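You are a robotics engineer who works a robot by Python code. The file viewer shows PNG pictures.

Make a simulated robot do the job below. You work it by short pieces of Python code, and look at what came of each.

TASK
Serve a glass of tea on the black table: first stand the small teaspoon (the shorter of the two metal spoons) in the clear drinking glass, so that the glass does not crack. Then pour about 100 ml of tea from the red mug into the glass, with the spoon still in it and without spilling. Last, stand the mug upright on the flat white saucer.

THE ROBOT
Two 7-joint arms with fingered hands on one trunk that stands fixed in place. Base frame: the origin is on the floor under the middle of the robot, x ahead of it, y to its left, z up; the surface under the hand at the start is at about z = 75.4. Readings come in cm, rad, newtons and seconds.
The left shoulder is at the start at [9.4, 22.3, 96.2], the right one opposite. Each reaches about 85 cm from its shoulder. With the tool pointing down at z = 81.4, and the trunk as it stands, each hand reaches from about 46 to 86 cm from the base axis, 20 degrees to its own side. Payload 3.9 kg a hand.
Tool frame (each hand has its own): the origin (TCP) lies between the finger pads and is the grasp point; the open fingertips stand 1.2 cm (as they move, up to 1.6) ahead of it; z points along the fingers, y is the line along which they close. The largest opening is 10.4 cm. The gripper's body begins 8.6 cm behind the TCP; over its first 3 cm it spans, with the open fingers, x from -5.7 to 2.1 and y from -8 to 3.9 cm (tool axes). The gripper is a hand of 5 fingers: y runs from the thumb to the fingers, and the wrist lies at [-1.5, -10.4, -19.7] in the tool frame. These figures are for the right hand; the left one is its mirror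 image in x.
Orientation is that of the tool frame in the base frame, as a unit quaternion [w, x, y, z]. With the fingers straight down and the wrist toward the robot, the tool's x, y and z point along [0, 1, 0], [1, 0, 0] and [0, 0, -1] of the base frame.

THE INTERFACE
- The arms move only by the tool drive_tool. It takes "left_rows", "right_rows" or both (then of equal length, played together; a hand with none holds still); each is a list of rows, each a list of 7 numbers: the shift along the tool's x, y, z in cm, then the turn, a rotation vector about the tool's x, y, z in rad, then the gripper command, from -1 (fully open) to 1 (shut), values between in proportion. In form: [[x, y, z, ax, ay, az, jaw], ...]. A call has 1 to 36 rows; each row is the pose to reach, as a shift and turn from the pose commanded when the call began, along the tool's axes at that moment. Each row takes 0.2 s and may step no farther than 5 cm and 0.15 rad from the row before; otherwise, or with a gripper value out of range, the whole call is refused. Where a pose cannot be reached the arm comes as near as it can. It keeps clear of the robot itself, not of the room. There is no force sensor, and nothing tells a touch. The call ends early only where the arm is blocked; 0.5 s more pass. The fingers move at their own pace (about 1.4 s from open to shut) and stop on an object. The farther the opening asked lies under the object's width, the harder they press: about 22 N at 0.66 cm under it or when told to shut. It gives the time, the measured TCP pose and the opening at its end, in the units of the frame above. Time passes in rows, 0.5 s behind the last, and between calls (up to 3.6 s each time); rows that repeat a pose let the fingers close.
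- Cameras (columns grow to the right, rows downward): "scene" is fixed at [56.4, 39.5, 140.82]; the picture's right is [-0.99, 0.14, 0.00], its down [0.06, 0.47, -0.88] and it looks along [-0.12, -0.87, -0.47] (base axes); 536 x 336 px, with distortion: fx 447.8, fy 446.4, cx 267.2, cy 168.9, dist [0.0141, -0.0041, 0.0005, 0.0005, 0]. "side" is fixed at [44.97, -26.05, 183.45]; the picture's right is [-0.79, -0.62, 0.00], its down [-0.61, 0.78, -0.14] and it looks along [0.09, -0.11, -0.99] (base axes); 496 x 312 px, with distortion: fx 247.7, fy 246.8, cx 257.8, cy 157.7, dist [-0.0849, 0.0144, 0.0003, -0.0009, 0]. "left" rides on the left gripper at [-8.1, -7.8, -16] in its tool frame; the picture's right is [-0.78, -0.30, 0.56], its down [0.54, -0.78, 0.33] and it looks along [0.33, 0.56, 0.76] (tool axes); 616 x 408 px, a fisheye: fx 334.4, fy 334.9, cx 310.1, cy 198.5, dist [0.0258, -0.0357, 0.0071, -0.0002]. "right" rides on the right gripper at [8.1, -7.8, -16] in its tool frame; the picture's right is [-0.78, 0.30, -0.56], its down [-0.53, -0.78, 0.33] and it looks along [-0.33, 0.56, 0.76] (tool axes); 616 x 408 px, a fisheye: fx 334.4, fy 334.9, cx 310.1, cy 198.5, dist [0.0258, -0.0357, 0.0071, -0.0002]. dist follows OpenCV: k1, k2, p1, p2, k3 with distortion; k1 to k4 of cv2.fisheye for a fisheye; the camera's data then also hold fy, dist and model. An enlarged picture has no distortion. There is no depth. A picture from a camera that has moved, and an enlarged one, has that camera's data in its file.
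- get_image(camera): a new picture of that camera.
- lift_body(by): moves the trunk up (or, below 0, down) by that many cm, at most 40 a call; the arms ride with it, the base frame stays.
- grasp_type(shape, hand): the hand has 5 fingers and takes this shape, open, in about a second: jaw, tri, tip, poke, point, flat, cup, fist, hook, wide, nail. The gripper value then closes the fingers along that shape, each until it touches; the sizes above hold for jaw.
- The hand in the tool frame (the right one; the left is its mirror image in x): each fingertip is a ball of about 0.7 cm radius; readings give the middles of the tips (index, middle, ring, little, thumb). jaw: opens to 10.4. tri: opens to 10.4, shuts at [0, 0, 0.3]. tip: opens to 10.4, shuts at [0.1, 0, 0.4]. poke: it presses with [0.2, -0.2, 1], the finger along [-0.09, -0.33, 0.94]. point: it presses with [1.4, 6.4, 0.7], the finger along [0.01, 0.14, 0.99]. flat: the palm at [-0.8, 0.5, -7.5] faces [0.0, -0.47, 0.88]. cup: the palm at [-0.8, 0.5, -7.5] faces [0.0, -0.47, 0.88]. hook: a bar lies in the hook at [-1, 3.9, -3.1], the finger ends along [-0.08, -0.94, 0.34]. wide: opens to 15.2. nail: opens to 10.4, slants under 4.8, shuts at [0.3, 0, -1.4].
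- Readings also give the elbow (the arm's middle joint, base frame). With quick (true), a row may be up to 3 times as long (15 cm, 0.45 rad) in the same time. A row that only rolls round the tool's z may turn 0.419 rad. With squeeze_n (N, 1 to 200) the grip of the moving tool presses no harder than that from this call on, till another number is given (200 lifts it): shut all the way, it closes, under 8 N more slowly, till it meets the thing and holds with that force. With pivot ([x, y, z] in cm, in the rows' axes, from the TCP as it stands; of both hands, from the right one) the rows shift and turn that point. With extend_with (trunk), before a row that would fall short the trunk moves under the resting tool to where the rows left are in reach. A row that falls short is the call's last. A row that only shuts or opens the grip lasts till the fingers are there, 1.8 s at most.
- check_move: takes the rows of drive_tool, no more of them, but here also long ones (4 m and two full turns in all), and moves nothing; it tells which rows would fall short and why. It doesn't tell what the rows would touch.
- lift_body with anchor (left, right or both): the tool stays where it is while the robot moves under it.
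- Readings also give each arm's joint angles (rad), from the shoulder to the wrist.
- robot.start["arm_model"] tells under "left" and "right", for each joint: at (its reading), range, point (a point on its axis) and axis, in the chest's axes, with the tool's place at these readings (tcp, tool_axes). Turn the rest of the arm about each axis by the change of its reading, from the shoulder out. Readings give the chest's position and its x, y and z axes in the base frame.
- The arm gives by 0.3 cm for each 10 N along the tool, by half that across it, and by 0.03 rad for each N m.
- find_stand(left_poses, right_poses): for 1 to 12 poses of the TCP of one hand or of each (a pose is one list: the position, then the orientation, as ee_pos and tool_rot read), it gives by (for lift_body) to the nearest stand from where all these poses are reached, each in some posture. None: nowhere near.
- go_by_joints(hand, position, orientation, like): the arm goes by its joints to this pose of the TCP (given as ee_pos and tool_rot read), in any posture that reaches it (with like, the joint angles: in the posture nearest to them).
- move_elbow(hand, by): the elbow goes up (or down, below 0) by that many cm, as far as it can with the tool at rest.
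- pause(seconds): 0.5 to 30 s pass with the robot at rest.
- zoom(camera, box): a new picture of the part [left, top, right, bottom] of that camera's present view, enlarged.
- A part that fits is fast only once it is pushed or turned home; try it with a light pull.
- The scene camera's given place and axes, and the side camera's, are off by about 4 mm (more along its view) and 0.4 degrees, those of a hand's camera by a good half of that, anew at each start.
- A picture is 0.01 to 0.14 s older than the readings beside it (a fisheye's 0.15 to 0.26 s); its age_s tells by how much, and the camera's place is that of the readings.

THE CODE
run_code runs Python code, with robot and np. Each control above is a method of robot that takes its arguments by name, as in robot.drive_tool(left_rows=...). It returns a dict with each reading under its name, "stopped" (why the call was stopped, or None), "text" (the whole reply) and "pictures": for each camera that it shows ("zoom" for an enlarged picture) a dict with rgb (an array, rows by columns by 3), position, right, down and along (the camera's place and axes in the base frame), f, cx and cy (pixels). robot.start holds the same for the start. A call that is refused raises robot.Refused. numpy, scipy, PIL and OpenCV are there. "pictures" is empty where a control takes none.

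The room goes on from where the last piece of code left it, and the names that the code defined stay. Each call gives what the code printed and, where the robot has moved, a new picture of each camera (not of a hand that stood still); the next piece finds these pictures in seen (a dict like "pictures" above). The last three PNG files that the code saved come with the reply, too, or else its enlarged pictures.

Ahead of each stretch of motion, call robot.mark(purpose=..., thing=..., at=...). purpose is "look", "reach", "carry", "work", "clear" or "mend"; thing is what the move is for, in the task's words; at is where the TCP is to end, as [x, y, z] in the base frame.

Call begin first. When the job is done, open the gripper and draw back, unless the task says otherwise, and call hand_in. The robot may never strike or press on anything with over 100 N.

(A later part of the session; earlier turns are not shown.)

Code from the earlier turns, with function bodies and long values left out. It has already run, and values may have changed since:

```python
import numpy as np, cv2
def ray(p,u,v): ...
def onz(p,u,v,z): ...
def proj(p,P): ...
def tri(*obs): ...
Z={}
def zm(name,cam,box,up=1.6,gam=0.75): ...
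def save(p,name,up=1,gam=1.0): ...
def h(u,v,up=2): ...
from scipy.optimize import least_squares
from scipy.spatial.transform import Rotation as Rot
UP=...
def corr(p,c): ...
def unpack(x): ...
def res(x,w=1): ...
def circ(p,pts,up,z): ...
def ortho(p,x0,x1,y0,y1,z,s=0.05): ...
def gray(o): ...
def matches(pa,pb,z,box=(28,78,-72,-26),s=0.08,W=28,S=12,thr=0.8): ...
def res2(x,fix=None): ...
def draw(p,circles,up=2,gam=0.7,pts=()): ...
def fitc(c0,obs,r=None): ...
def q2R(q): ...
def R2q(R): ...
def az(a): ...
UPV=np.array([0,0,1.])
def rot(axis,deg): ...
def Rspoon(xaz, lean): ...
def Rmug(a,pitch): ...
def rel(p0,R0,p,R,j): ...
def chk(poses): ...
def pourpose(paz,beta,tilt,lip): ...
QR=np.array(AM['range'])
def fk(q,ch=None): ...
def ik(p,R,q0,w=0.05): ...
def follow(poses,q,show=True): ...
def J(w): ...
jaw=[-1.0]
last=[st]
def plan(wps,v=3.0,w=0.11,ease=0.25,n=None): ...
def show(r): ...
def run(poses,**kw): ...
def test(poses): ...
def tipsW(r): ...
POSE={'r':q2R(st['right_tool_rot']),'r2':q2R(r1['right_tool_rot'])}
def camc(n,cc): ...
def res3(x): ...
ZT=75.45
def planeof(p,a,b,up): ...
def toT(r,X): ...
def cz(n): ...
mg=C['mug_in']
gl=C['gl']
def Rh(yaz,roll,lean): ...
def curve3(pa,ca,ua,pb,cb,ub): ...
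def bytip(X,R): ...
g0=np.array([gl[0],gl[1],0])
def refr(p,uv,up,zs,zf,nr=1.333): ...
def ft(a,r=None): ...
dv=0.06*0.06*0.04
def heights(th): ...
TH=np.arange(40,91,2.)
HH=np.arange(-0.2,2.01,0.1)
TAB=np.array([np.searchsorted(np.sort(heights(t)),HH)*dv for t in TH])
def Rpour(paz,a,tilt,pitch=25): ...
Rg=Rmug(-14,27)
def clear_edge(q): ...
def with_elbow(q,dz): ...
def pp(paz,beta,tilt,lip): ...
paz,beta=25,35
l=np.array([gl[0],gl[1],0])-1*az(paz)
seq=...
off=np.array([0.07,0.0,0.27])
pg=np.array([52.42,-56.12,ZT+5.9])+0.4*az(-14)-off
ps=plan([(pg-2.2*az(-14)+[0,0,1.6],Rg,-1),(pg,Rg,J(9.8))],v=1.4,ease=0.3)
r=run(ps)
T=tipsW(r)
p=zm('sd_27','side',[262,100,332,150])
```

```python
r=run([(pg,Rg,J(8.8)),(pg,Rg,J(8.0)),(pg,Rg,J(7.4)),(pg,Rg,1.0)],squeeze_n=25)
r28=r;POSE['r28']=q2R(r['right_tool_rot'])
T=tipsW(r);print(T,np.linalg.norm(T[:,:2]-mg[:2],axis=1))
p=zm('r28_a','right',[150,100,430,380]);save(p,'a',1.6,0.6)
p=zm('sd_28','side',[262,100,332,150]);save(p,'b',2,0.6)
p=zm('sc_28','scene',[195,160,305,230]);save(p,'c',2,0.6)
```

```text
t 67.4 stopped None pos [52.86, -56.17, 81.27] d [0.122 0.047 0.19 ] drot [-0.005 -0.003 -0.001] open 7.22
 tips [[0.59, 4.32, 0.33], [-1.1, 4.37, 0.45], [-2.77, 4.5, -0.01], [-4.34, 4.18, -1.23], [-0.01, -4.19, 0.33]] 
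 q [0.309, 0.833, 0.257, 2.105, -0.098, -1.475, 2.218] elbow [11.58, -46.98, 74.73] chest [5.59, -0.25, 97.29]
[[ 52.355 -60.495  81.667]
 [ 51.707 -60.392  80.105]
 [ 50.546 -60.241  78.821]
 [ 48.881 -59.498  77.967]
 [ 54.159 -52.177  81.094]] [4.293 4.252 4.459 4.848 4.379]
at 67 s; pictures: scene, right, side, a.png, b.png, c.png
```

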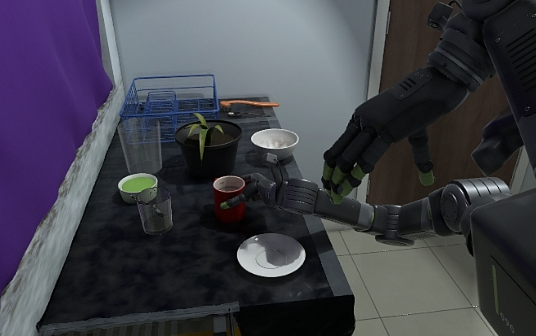

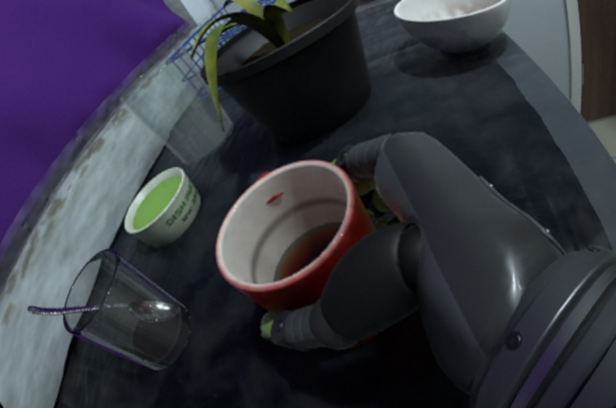

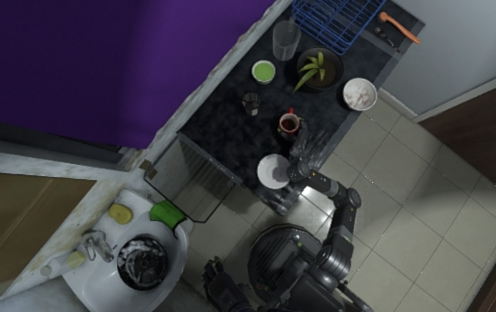

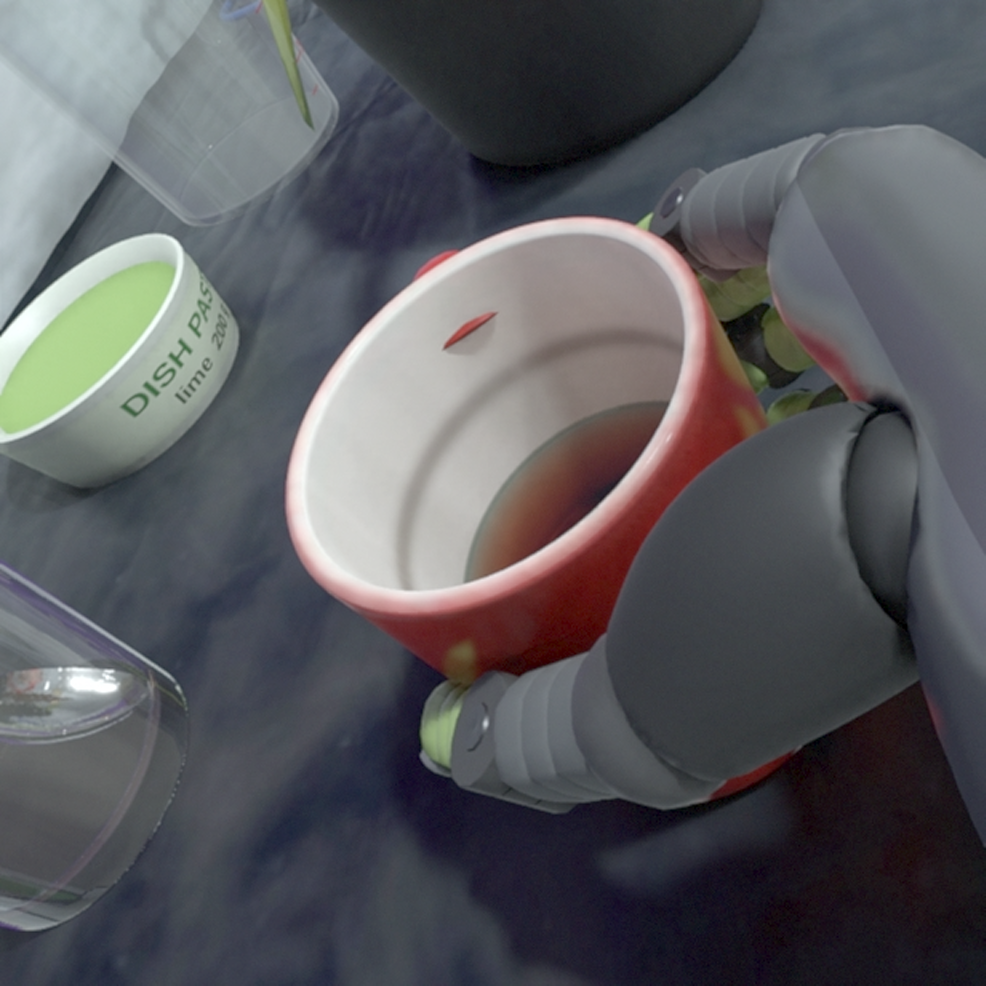

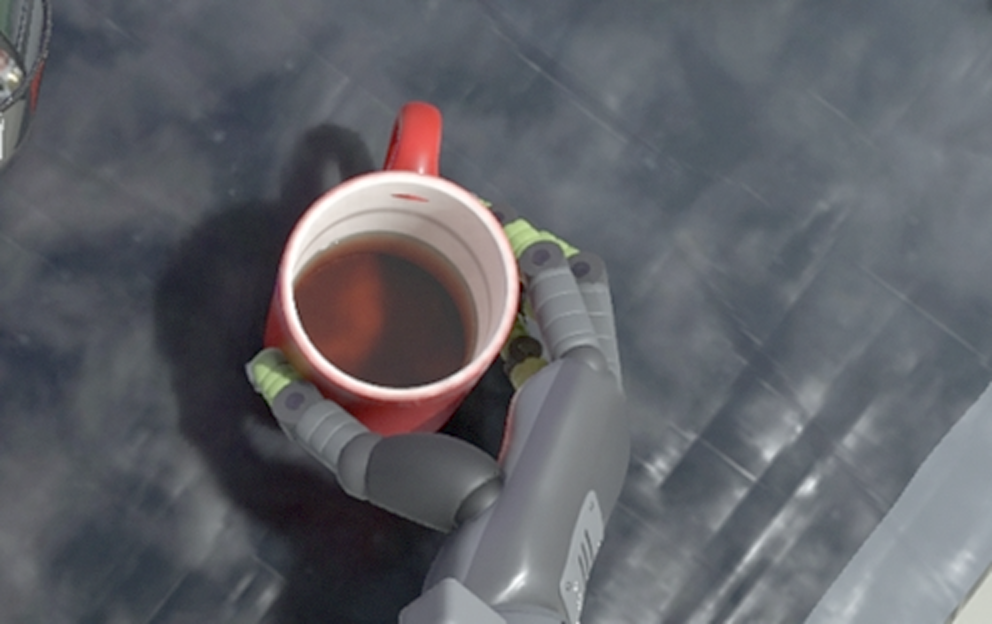

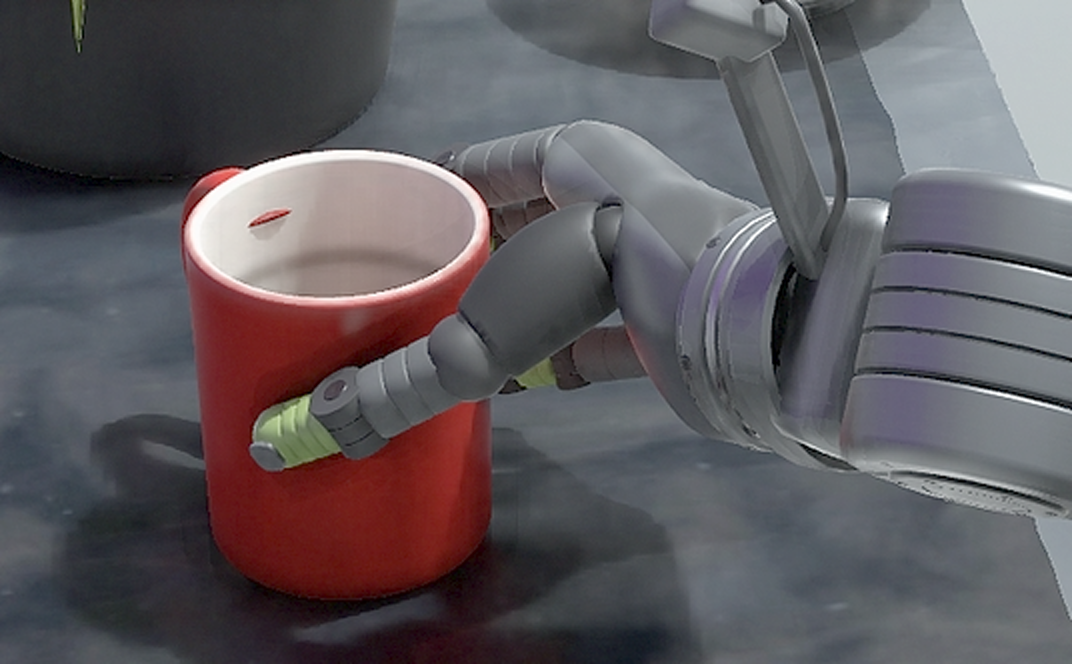

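```python
paz=20;d_=az(paz);tiltax=np.cross(UPV,d_)
crim=np.array([52.40,-56.22,84.9])
off=np.array([0.09,0.02,0.22])
lipT=Rg.T@(crim+3.8*az(paz-1)-(pg+off))   # middle of the lip, tool frame (yaw changes by 1 degree)
R0p=Rmug(-13,27)
L0=np.array([gl[0]+0.05,gl[1],0])+0.9*az(paz+90)
def pour(tilt,r_,z):
    R=rot(tiltax,tilt)@R0p;return (L0+r_*d_+[0,0,z]-R@lipT-off,R,1.0)
robot.mark(purpose='carry',thing='red mug to the glass',at=[float(x) for x in pour(25,-4,88.9)[0]])
ps=plan([(pg+[0.2,0,2.5],Rg,1),pour(4,-9.5,89.0),pour(25,-4,88.9)],v=1.3,w=0.07,ease=0.3);test(ps)
r=run(ps)
r29=r;POSE['r29']=q2R(r['right_tool_rot'])
p=zm('r29_a','right',[150,100,430,380]);save(p,'a',1.6,0.6)
p=zm('sc_29','scene',[115,140,265,240]);save(p,'b',2,0.6)
print(clear_edge(np.array(r['right_joint angles'])))
```

```text
17 every row is in reach
t 71.0 stopped None pos [62.1, -56.21, 87.06] d [-0.007  0.013  0.211] drot [-0.003 -0.001 -0.004] open 7.25
 tips [[0.52, 4.29, 0.38], [-1.1, 4.37, 0.45], [-2.83, 4.33, -0.07], [-4.34, 4.18, -1.23], [-0.01, -4.17, 0.3]] 
 q [1.073, 0.878, -0.288, 1.696, -0.058, -1.738, 1.789] elbow [25.93, -46.97, 81.96] chest [5.92, -0.27, 97.2]
(np.float64(8.009399195907388), np.float64(0.0))
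at 71 s; pictures: scene, right, side, a.png, b.png
```

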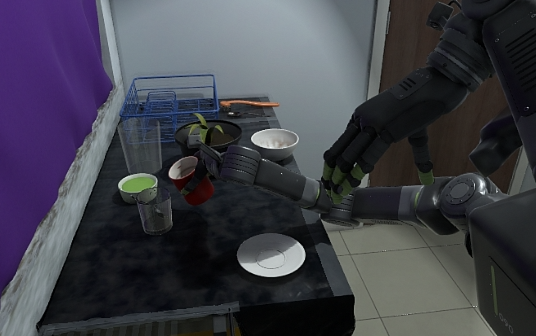

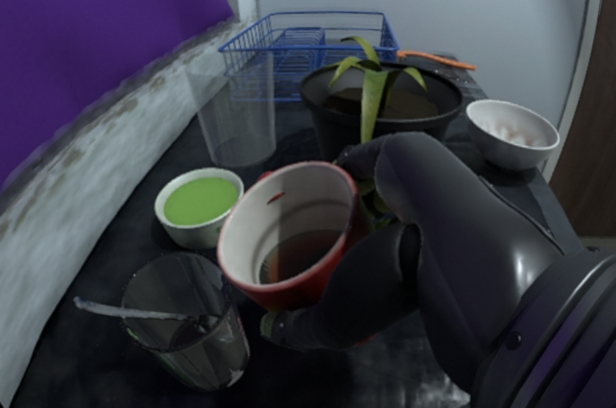

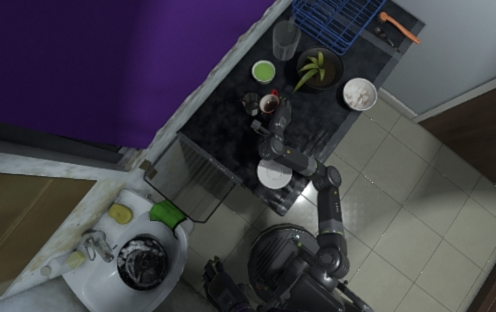

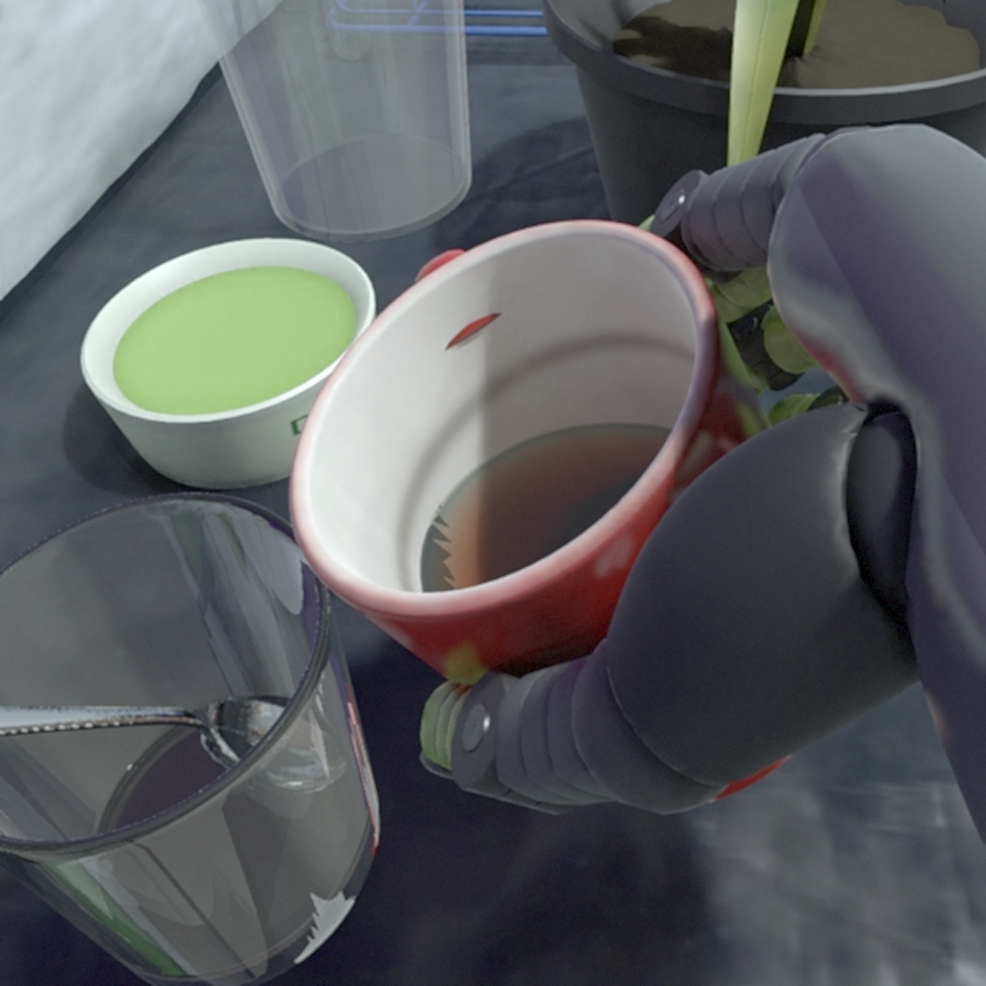

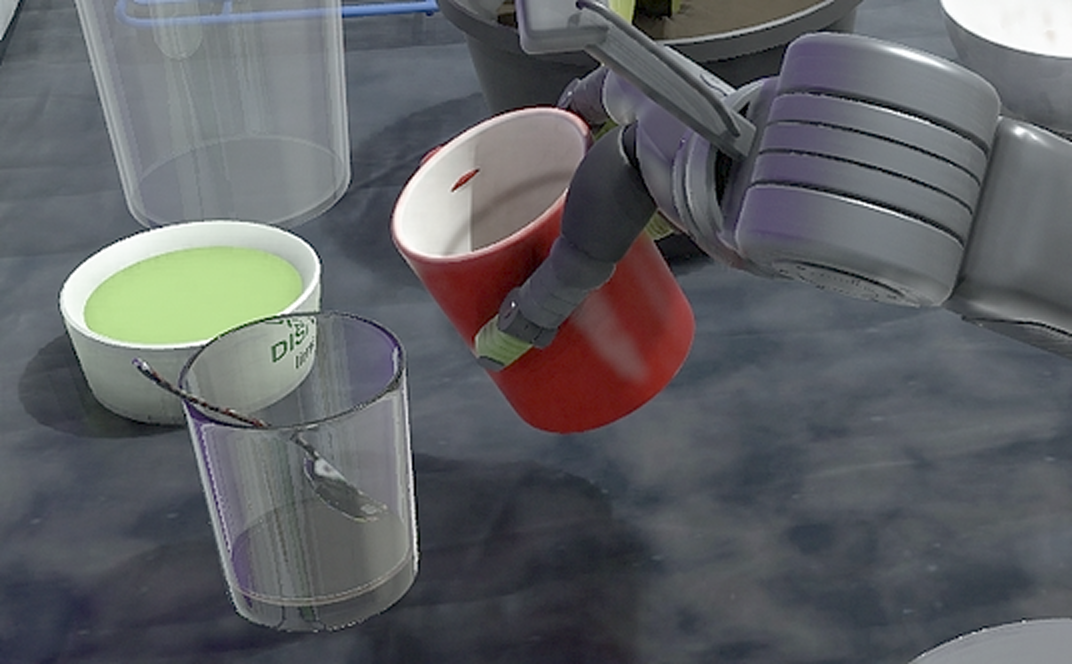

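```python
def fitmug(rims,sil,c0,a0):
    def f(x):
        c=x[:3];a=a0+x[3]*np.array([1,0,0])+x[4]*np.array([0,1,0])+x[5]*UPV;n=np.linalg.norm(a);a=a/n;r=[(n-1)*10]
        for p,up,pts in rims:
            for uv in pts:
                o,d=ray(p,*h(*uv,up));X=o+d*((c-o)@a)/(d@a);e=(X-c);nr=e/np.linalg.norm(e)
                t=np.cross(a,nr);m=np.cross(t,d);m/=np.linalg.norm(m);r.append((np.linalg.norm(e)-3.6)*abs(m@nr))
        for p,up,pts in sil:
            for uv in pts:
                o,d=ray(p,*h(*uv,up));m=np.cross(a,d);m/=np.linalg.norm(m)
                s_=np.linalg.lstsq(np.stack([a,-d],1),o-c,rcond=None)[0][0];r.append(abs((o-c)@m)-(4.0+0.023*s_))
        return np.array(r)
    s=least_squares(f,np.r_[c0,0,0,0]);a=a0+s.x[3:];a/=np.linalg.norm(a);return s.x[:3],a,np.abs(s.fun).max()
def mugpred(r):
    R=q2R(r['right_tool_rot']);return np.array(r['right_ee_pos'])+R@toT(r28,crim),R@POSE['r28'].T@UPV
def rep(c,a):
    tilt=np.degrees(np.arccos(a[2]));az_=np.degrees(np.arctan2(a[1],a[0]));dn=-UPV-a*(-a[2]);dn/=np.linalg.norm(dn);lip=c+3.8*dn
    print('tilt %.1f az %.1f lip'%(tilt,az_),lip,'along %.2f lat %.2f'%((lip-g0)@d_,(lip-g0)@az(paz+90)))
rim28=[(590,233),(660,265),(684,335),(668,420),(610,500),(520,565),(430,591),(345,575),(307,510),(320,420),(390,325),(490,257)]
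rim29=[(590,234),(668,270),(695,340),(675,428),(615,505),(520,568),(430,592),(348,575),(308,510),(322,420),(392,327),(490,259)]
c,a=mugpred(r28);rep(c,a+1e-6);c,a,e=fitmug([(cz('r28_a'),1.6,rim28)],[],c,a);print(c,a,e)
c0,a0=mugpred(r29);rep(c0,a0);print(c0,a0)
c,a,e=fitmug([(cz('r29_a'),1.6,rim29)],[],c0,a0);print(c,a,e);rep(c,a)
c,a,e=fitmug([(cz('sc_29'),2,[(400,235),(415,188),(470,140),(540,114),(580,122),(585,150),(540,215),(470,252),(420,256)])],[(cz('sc_29'),2,[(420,283),(465,346),(520,417),(665,258),(690,305)])],c0,a0);print(c,a,e);rep(c,a)
def zl(t): return 84.65+0.8+0.2+3.0/np.tan(np.radians(t+1.3))
test([pour(t,-1,zl(max(t,46))) for t in(45,50,55,60,65,70,75,80,84)])
q=follow([pour(t,-1,zl(t))[:2] for t in(50,65,80)],np.array(r29['right_joint angles']))
```

```text
code57:18: RuntimeWarning: invalid value encountered in arccos
  tilt=np.degrees(np.arccos(a[2]));az_=np.degrees(np.arctan2(a[1],a[0]));dn=-UPV-a*(-a[2]);dn/=np.linalg.norm(dn);lip=c+3.8*dn
tilt nan az 45.0 lip [ 53.951 -54.669  88.003] along -15.77 lat 5.03
[ 52.31  -55.908  84.918] [ 0.02  -0.016  1.   ] 0.04632333711979892
tilt 25.1 az 19.3 lip [ 66.38  -54.602  88.929] along -4.07 lat 0.84
[ 63.132 -55.742  90.539] [0.4   0.14  0.906]
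[ 62.875 -55.343  90.667] [0.402 0.117 0.908] 0.05551540383361428
tilt 24.7 az 16.2 lip [ 66.189 -54.379  89.076] along -4.17 lat 1.11
[ 62.795 -53.733  91.634] [0.376 0.111 0.92 ] 0.17438338963168395
tilt 23.1 az 16.5 lip [ 66.147 -52.741  90.143] along -3.65 lat 2.67
9 every row is in reach
[ 64.6 -55.3  88.1] [ 1.38  0.76 -0.56  1.38 -0.16 -1.84  1.43] err0.00 elb [ 32. -44.  86.] wr [ 58. -38. 100.]
[ 64.8 -55.2  88.3] [ 1.49  0.7  -0.69  1.22 -0.22 -1.88  1.24] err0.00 elb [ 34. -42.  88.] wr [ 61. -37. 100.]
[ 65.4 -55.   88.6] [ 1.59  0.62 -0.82  1.03 -0.27 -1.88  1.06] err0.00 elb [ 36. -40.  90.] wr [ 64. -35.  99.]
at 71 s; pictures: scene, side
```

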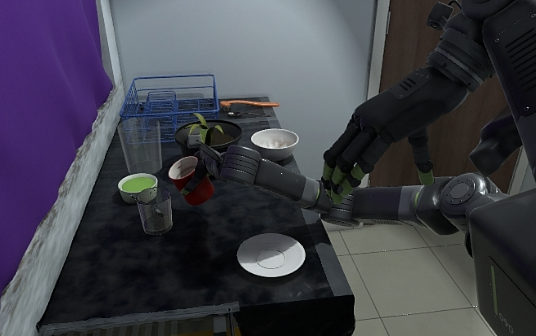

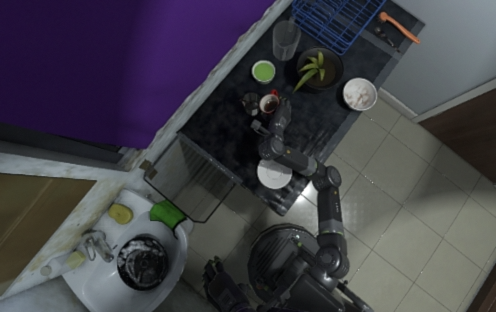

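```python
off=np.array([0.04,0.02,0.22]);L0=np.array([gl[0]+0.05,gl[1],0])+0.75*az(paz+90)
robot.mark(purpose='work',thing='pour tea from the red mug into the glass',at=[float(x) for x in pour(78,-1,zl(78))[0]])
ps=plan([pour(38,-2.3,88.8),pour(51,-1.0,zl(49))],v=1.0,w=0.06,ease=0.35);print(len(ps))
r=run(ps)
r30=r;POSE['r30']=q2R(r['right_tool_rot'])
p=zm('r30_a','right',[150,100,430,380]);save(p,'a',1.6,0.6)
p=zm('sc_30','scene',[115,140,265,240]);save(p,'b',2,0.6)
p=zm('sd_30','side',[232,82,292,122]);save(p,'c',2,0.6)
```

```text
12
t 73.6 stopped None pos [64.92, -55.46, 88.48] d [ 0.211 -0.006  0.192] drot [-0.001 -0.005 -0.004] open 7.36
 tips [[0.52, 4.29, 0.38], [-1.09, 4.23, 0.39], [-2.83, 4.33, -0.07], [-4.34, 4.18, -1.23], [-0.01, -4.3, 0.42]] 
 q [1.41, 0.759, -0.583, 1.377, -0.161, -1.857, 1.419] elbow [32.01, -43.87, 86.76] chest [5.94, -0.26, 97.23]
at 74 s; pictures: scene, right, side, a.png, b.png, c.png
```

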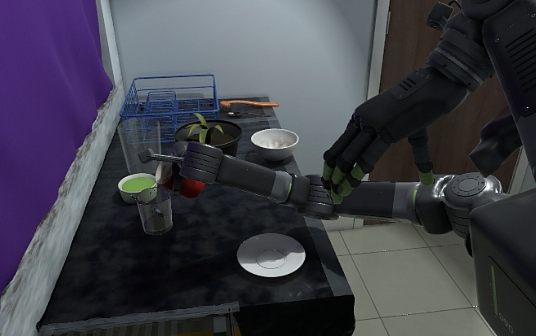

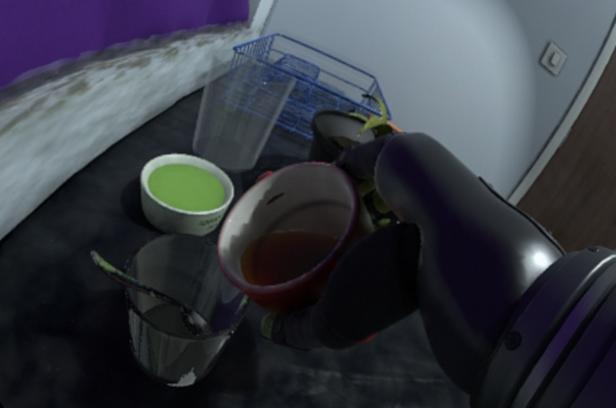

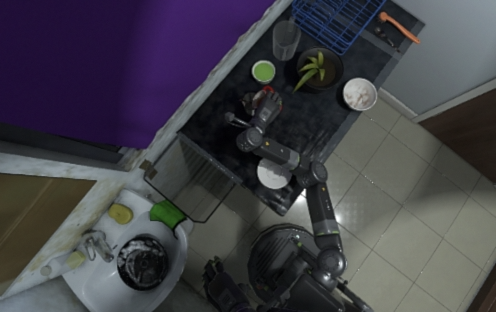

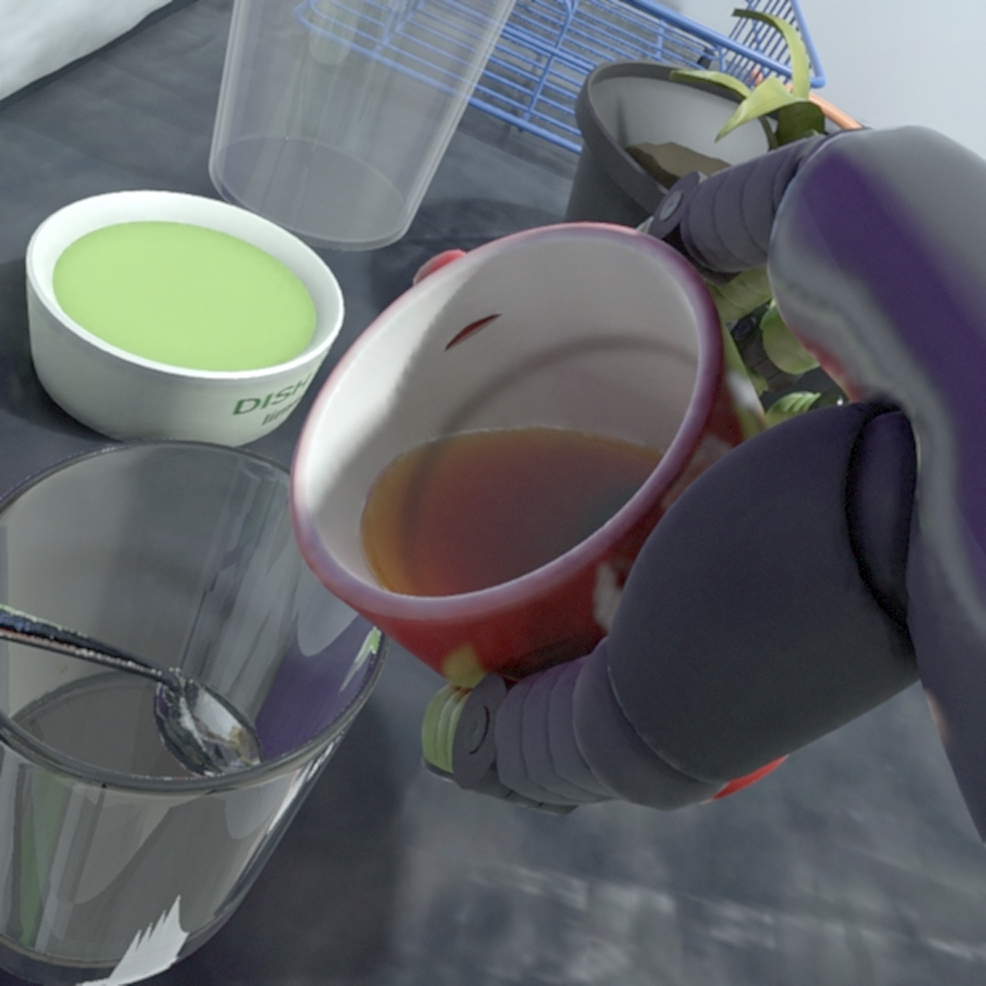

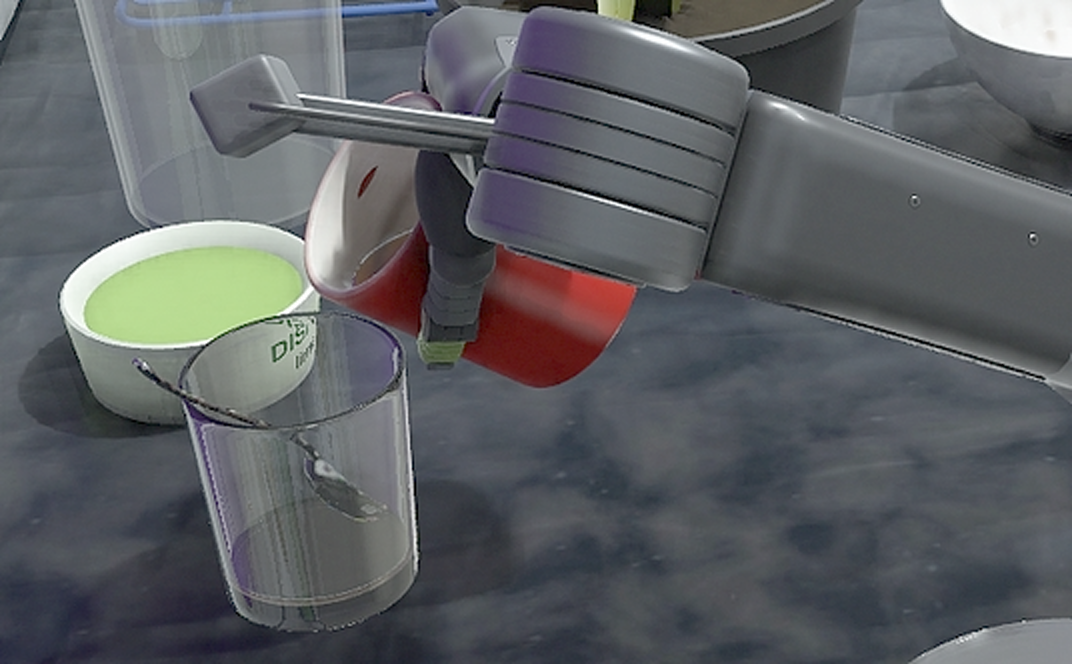

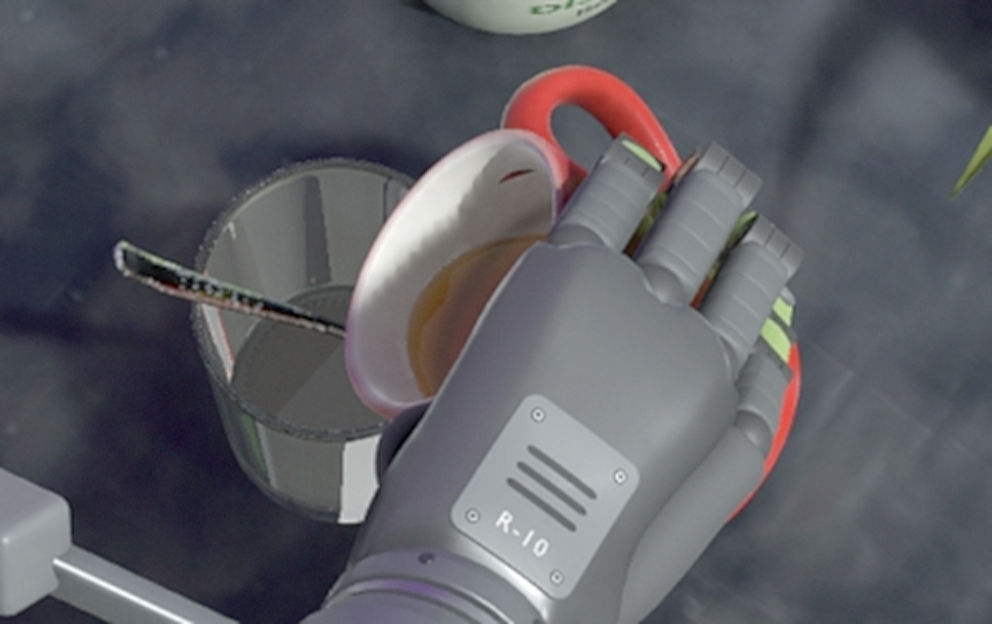

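```python
rim30=[(590,235),(668,271),(696,340),(675,430),(615,507),(520,571),(430,596),(348,577),(308,510),(322,422),(392,329),(490,261)]
c0,a0=mugpred(r30);rep(c0,a0)
c,a,e=fitmug([(cz('r30_a'),1.6,rim30)],[],c0,a0);print(c,a,e);rep(c,a)
c2,a2,e=fitmug([(cz('sc_30'),2,[(345,150),(322,200),(314,250),(325,283),(350,287),(390,250)]),(cz('sd_30'),2,[(510,139),(450,160),(395,220),(360,295),(358,360),(385,398),(415,403),(553,190)])],[(cz('sc_30'),2,[(370,318),(410,334),(480,364),(520,382)])],c0,a0);print(c2,a2,e);rep(c2,a2)
def wallhit(p,up,pts,c,a):
    out=[]
    for uv in pts:
        o,d=ray(p,*h(*uv,up));t=np.linalg.norm(c-o)+np.arange(-3,14,0.01);X=o+t[:,None]*d;s_=(X-c)@a
        f=np.linalg.norm(X-c-s_[:,None]*a,axis=1)-(3.6+0.024*s_);k=np.where((f[:-1]<0)&(f[1:]>=0))[0][-1];out.append(X[k])
    return np.array(out)
def vol(c,a,z):
    th=np.degrees(np.arccos(a[2]));lipz=c[2]-3.6*np.sin(np.radians(th));return (heights(th)<z-lipz).sum()*dv,z-lipz
teap=[(655,450),(600,436),(540,428),(480,429),(420,444),(380,473),(360,520),(366,560),(383,587)]
for cc_,aa_ in[(c,a),(c,(a-POSE['r30']@POSE['r28'].T@np.array([0.02,-0.016,0])))]:
    aa_=aa_/np.linalg.norm(aa_);W=wallhit(cz('r30_a'),1.6,teap,cc_,aa_);print(W[:,2],vol(cc_,aa_,W[:,2].mean()),np.degrees(np.arccos(aa_[2])))
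W=wallhit(cz('sd_30'),2,[(530,237),(480,246),(435,277),(411,320),(409,360),(422,393)],c2,a2);print(W[:,2],vol(c2,a2,W[:,2].mean()))
```

```text
tilt 50.8 az 19.5 lip [ 69.534 -53.723  88.177] along -0.80 lat 0.59
[ 66.882 -54.111  91.243] [0.736 0.238 0.634] 0.05901269239055997
tilt 50.7 az 17.9 lip [ 69.174 -53.371  88.304] along -1.02 lat 1.04
[ 66.952 -54.542  91.199] [0.71  0.256 0.656] 0.13354050079815327
tilt 49.0 az 19.8 lip [ 69.298 -53.695  88.333] along -1.01 lat 0.69
[87.989 87.918 87.867 87.813 87.744 87.644 87.557 87.513 87.366] (np.float64(118.200672), np.float64(-0.746639988324489)) 50.65793072184582
[87.893 87.825 87.782 87.745 87.692 87.603 87.521 87.476 87.321] (np.float64(117.72864), np.float64(-0.8402371782657809)) 49.859033907018244
[87.506 87.523 87.417 87.387 87.452 87.485] (np.float64(113.07081600000001), np.float64(-1.0215795391334126))
at 74 s; pictures: none, as the robot has not moved
```

```python
p=zm('sc_30b','scene',[150,152,215,200]);save(p,'a',2,0.6)
p=zm('r30_b','right',[210,152,370,312]);save(p,'b',1.8,0.55)
p=zm('sd_30b','side',[250,87,280,110]);save(p,'c',2,0.6)
```

```text
at 74 s; pictures: a.png, b.png, c.png
```

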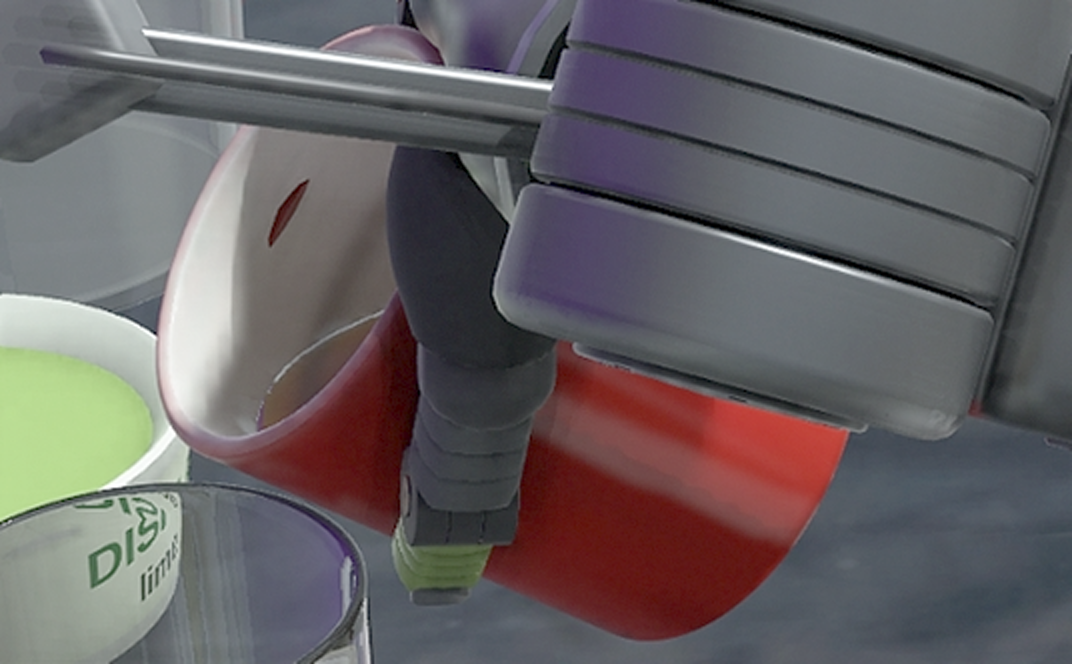

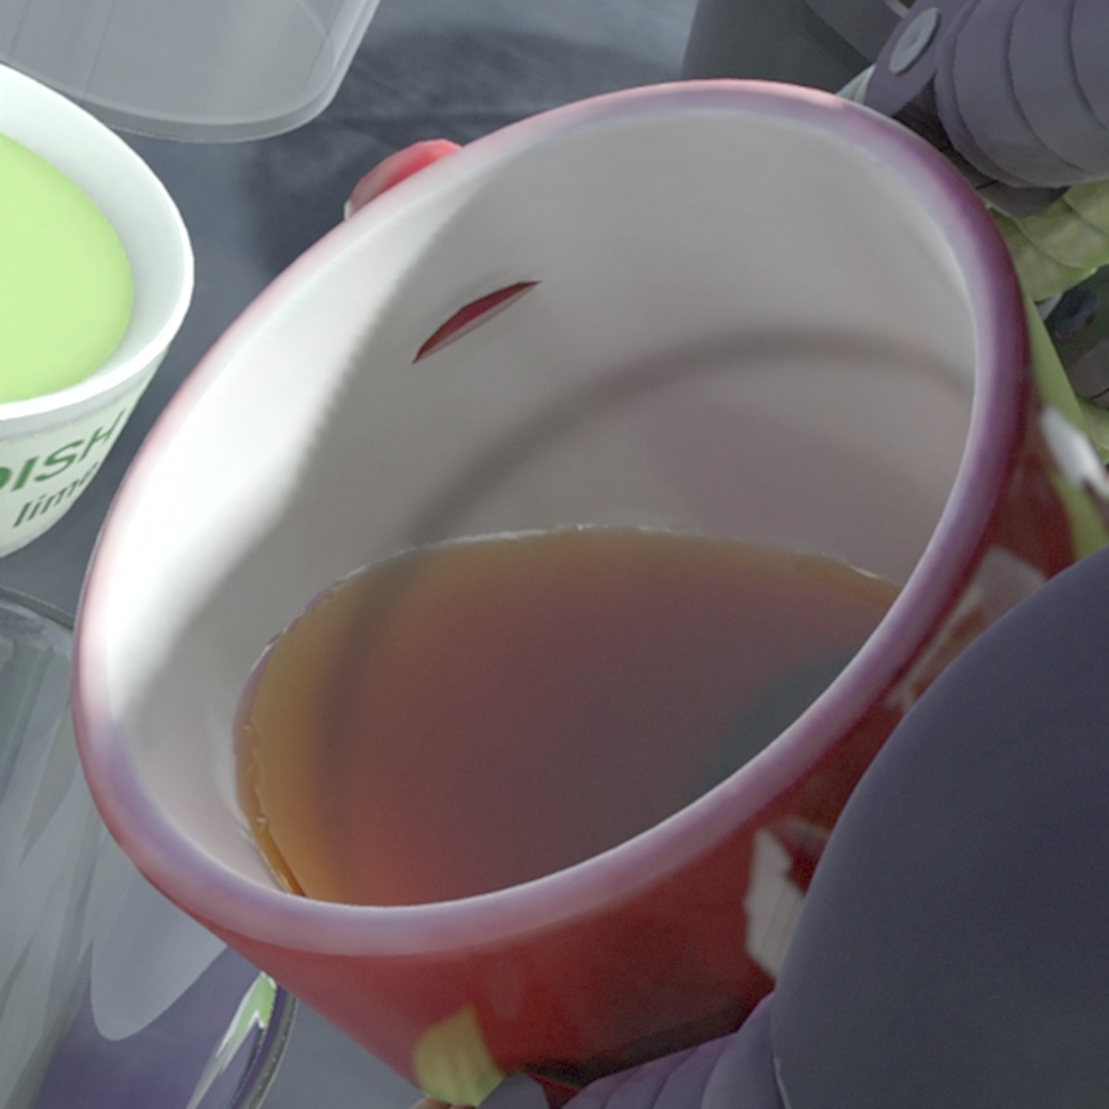

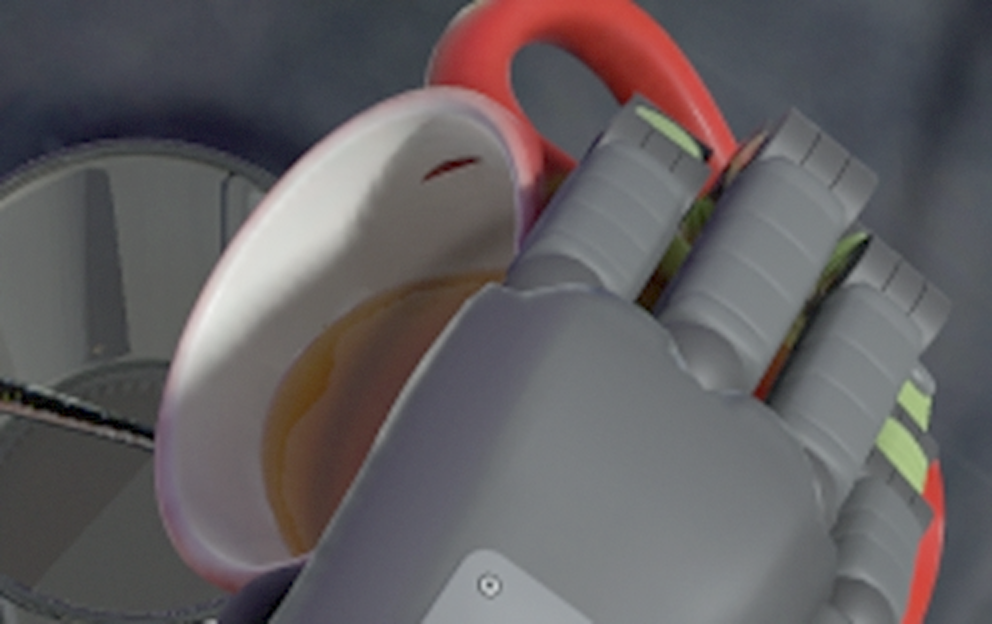

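```python
from scipy.spatial import ConvexHull
def outline(p,up,c,a):
    u=np.cross(a,UPV);u/=np.linalg.norm(u);v=np.cross(a,u);t=np.linspace(0,2*np.pi,180)[:,None];ring=np.cos(t)*u+np.sin(t)*v
    X=np.vstack([c+s_*a+r_*ring for s_,r_ in[(0.06,3.85),(-0.05,3.97),(-0.2,4.0),(-8.8,3.8),(-9.1,3.75),(-9.35,3.55)]])
    return ConvexHull((proj(p,X)+.5)*up-.5)
SIL=[(cz('sc_30b'),2,[(210,459),(300,496),(390,534),(490,582),(600,629),(650,640),(720,615),(800,535),(848,432),(158,330),(188,210),(238,130),(345,35),(400,26),(175,430)]),
(cz('sd_30b'),2,[(155,460),(180,340),(240,225),(330,130),(420,88),(180,555),(225,590),(944,510),(925,620)])]
def f(x):
    a=np.sin(x[3])*az(np.degrees(x[4]))+np.cos(x[3])*UPV;r=[]
    for p,up,pts in SIL:
        E_=outline(p,up,x[:3],a).equations;sc=p['f']*up/np.linalg.norm(x[:3]-p['position'])
        r+=list((np.array(pts)@E_[:,:2].T+E_[:,2]).max(1)/sc)
    return np.array(r)
s=least_squares(f,np.r_[c0,np.radians(50),np.radians(19)],diff_step=1e-4);print(s.x[:3],np.degrees(s.x[3:]),s.fun)
a3=np.sin(s.x[3])*az(np.degrees(s.x[4]))+np.cos(s.x[3])*UPV;rep(s.x[:3],a3)
W=wallhit(cz('sc_30b'),2,[(382,314),(330,338),(290,368),(262,405)],s.x[:3],a3);print(W[:,2],vol(s.x[:3],a3,W[0,2]))
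from scipy.interpolate import RegularGridInterpolator
def sim(tilts,V,Cd=0.6,hc=0.0,lagdeg=1.2):
    t=np.arange(0,len(tilts)*0.2+0.6,0.01);th=np.interp(t-0.27,np.arange(len(tilts))*0.2,tilts)-lagdeg;v=V;Q=[]
    for x in th:
        row=np.array([np.interp(x,TH,TAB[:,j]) for j in range(len(HH))]);hd=np.interp(v,row+1e-6*np.arange(len(HH)),HH)
        q=Cd*93*max(hd-hc,0)**2;v-=q*0.01;Q.append(q)
    return round(V-v,1),round(max(Q),1)
def prof(mx,n=14,hold=4):
    up=51+(mx-51)*np.sin(np.linspace(0,1,n+1)*np.pi/2)**1.0
    return list(up)+[mx]*hold+[mx-6,mx-14,mx-22,mx-29,mx-35]
for mx in(78,80,81,82):
    for V in(120,130):print(mx,V,[sim(prof(mx),V,Cd,hc) for Cd,hc in[(0.6,0),(0.6,0.15),(0.35,0),(0.35,0.2),(3,0)]])
```

```text
[ 66.919 -54.506  91.169] [48.371 22.277] [ 0.021 -0.016 -0.038  0.03   0.013  0.023  0.017  0.012  0.012 -0.031  0.034 -0.009  0.023 -0.002  0.     0.041  0.002  0.009  0.033  0.043  0.037
  0.001  0.037  0.07 ]
tilt 48.4 az 22.3 lip [ 69.255 -53.549  88.328] along -1.00 lat 0.85
[87.511 87.517 87.469 87.418] (np.float64(119.61936), np.float64(-0.9664958703208555))
78 120 [(np.float64(75.3), np.float64(42.5)), (np.float64(67.8), np.float64(39.0)), (np.float64(66.3), np.float64(34.9)), (np.float64(56.3), np.float64(30.5)), (np.float64(87.9), np.float64(61.2))]
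78 130 [(np.float64(85.2), np.float64(46.6)), (np.float64(77.6), np.float64(43.4)), (np.float64(75.8), np.float64(38.7)), (np.float64(65.5), np.float64(34.6)), (np.float64(97.9), np.float64(65.8))]
80 120 [(np.float64(83.4), np.float64(47.1)), (np.float64(76.1), np.float64(44.0)), (np.float64(74.4), np.float64(39.1)), (np.float64(64.5), np.float64(35.0)), (np.float64(95.1), np.float64(67.5))]
80 130 [(np.float64(93.2), np.float64(51.7)), (np.float64(85.9), np.float64(48.1)), (np.float64(84.0), np.float64(43.3)), (np.float64(73.9), np.float64(38.8)), (np.float64(105.1), np.float64(71.3))]
81 120 [(np.float64(87.2), np.float64(49.6)), (np.float64(80.1), np.float64(46.3)), (np.float64(78.4), np.float64(41.4)), (np.float64(68.6), np.float64(37.1)), (np.float64(98.5), np.float64(70.1))]
81 130 [(np.float64(97.1), np.float64(54.1)), (np.float64(90.0), np.float64(50.7)), (np.float64(88.0), np.float64(45.5)), (np.float64(78.0), np.float64(41.0)), (np.float64(108.5), np.float64(74.3))]
82 120 [(np.float64(91.0), np.float64(52.2)), (np.float64(84.0), np.float64(48.6)), (np.float64(82.3), np.float64(43.7)), (np.float64(72.5), np.float64(39.3)), (np.float64(101.7), np.float64(72.6))]
82 130 [(np.float64(100.9), np.float64(56.5)), (np.float64(93.9), np.float64(53.3)), (np.float64(91.9), np.float64(47.7)), (np.float64(82.1), np.float64(43.3)), (np.float64(111.7), np.float64(77.4))]
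at 74 s; pictures: none, as the robot has not moved
```

```python
up=[54,58,61.5,63.5,65,66.4,67.8,69.2,70.7,72.2,73.8,75.4,77.1,78.8,80.4,81.5,82,82]
dn=[78,70.5,62.5,55,49,45.5]
for V_ in(120,130):print(V_,[sim([51]+up+[82]*3+dn,V_,Cd,hc,2.0) for Cd,hc in[(0.6,0),(0.6,0.15),(0.35,0),(0.35,0.2),(3,0)]])
def pourl(t,lat,r_=-0.8):
    global L0
    L0=np.array([gl[0]+0.05,gl[1],0])+lat*az(paz+90);return pour(t,r_,84.65+0.7+0.2+(4+r_)/np.tan(np.radians(max(t,48)-0.7)))
ps1=[pourl(t,np.interp(i,[0,2],[0.55,0.25])) for i,t in enumerate(up)];ps2=[pourl(t,0.25) for t in dn]
test(ps1+ps2)
r=run(ps1)
r31=r;POSE['r31']=q2R(r['right_tool_rot'])
zm('sc_31','scene',[115,150,235,240]);zm('r31_a','right',[100,130,380,408])
r=run(ps2)
r32=r;POSE['r32']=q2R(r['right_tool_rot'])
save(Z['sc_31'],'a',2,0.6);save(Z['r31_a'],'b',1.6,0.6)
p=zm('sc_32','scene',[115,150,235,240]);save(p,'c',2,0.6)
```

```text
120 [(np.float64(87.1), np.float64(37.4)), (np.float64(80.0), np.float64(37.0)), (np.float64(78.3), np.float64(34.9)), (np.float64(68.4), np.float64(33.4)), (np.float64(98.9), np.float64(37.6))]
130 [(np.float64(97.1), np.float64(38.4)), (np.float64(89.9), np.float64(38.2)), (np.float64(88.1), np.float64(36.4)), (np.float64(78.0), np.float64(35.3)), (np.float64(108.9), np.float64(42.7))]
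24 every row is in reach
t 77.9 stopped None pos [66.08, -55.38, 89.09] d [0.172 0.17  0.417] drot [-0.002  0.003  0.001] open 7.29
 tips [[0.71, 4.34, 0.36], [-1.09, 4.23, 0.39], [-2.7, 4.26, 0.04], [-4.34, 4.18, -1.23], [0.09, -4.37, 0.26]] 
 q [1.618, 0.606, -0.831, 0.984, -0.288, -1.859, 1.019] elbow [36.53, -39.55, 90.2] chest [5.96, -0.23, 97.23]
t 79.8 stopped None pos [65.11, -55.88, 88.45] d [ 0.053 -0.02   0.274] drot [-0.001  0.001 -0.001] open 7.08
 tips [[0.77, 4.2, 0.43], [-1.09, 4.23, 0.39], [-2.7, 4.26, 0.04], [-4.34, 4.18, -1.23], [-0.07, -4.31, 0.25]] 
 q [1.374, 0.768, -0.532, 1.401, -0.148, -1.819, 1.48] elbow [31.65, -44.07, 86.1] chest [5.82, -0.23, 97.27]
at 80 s; pictures: scene, right, side, a.png, b.png, c.png
```

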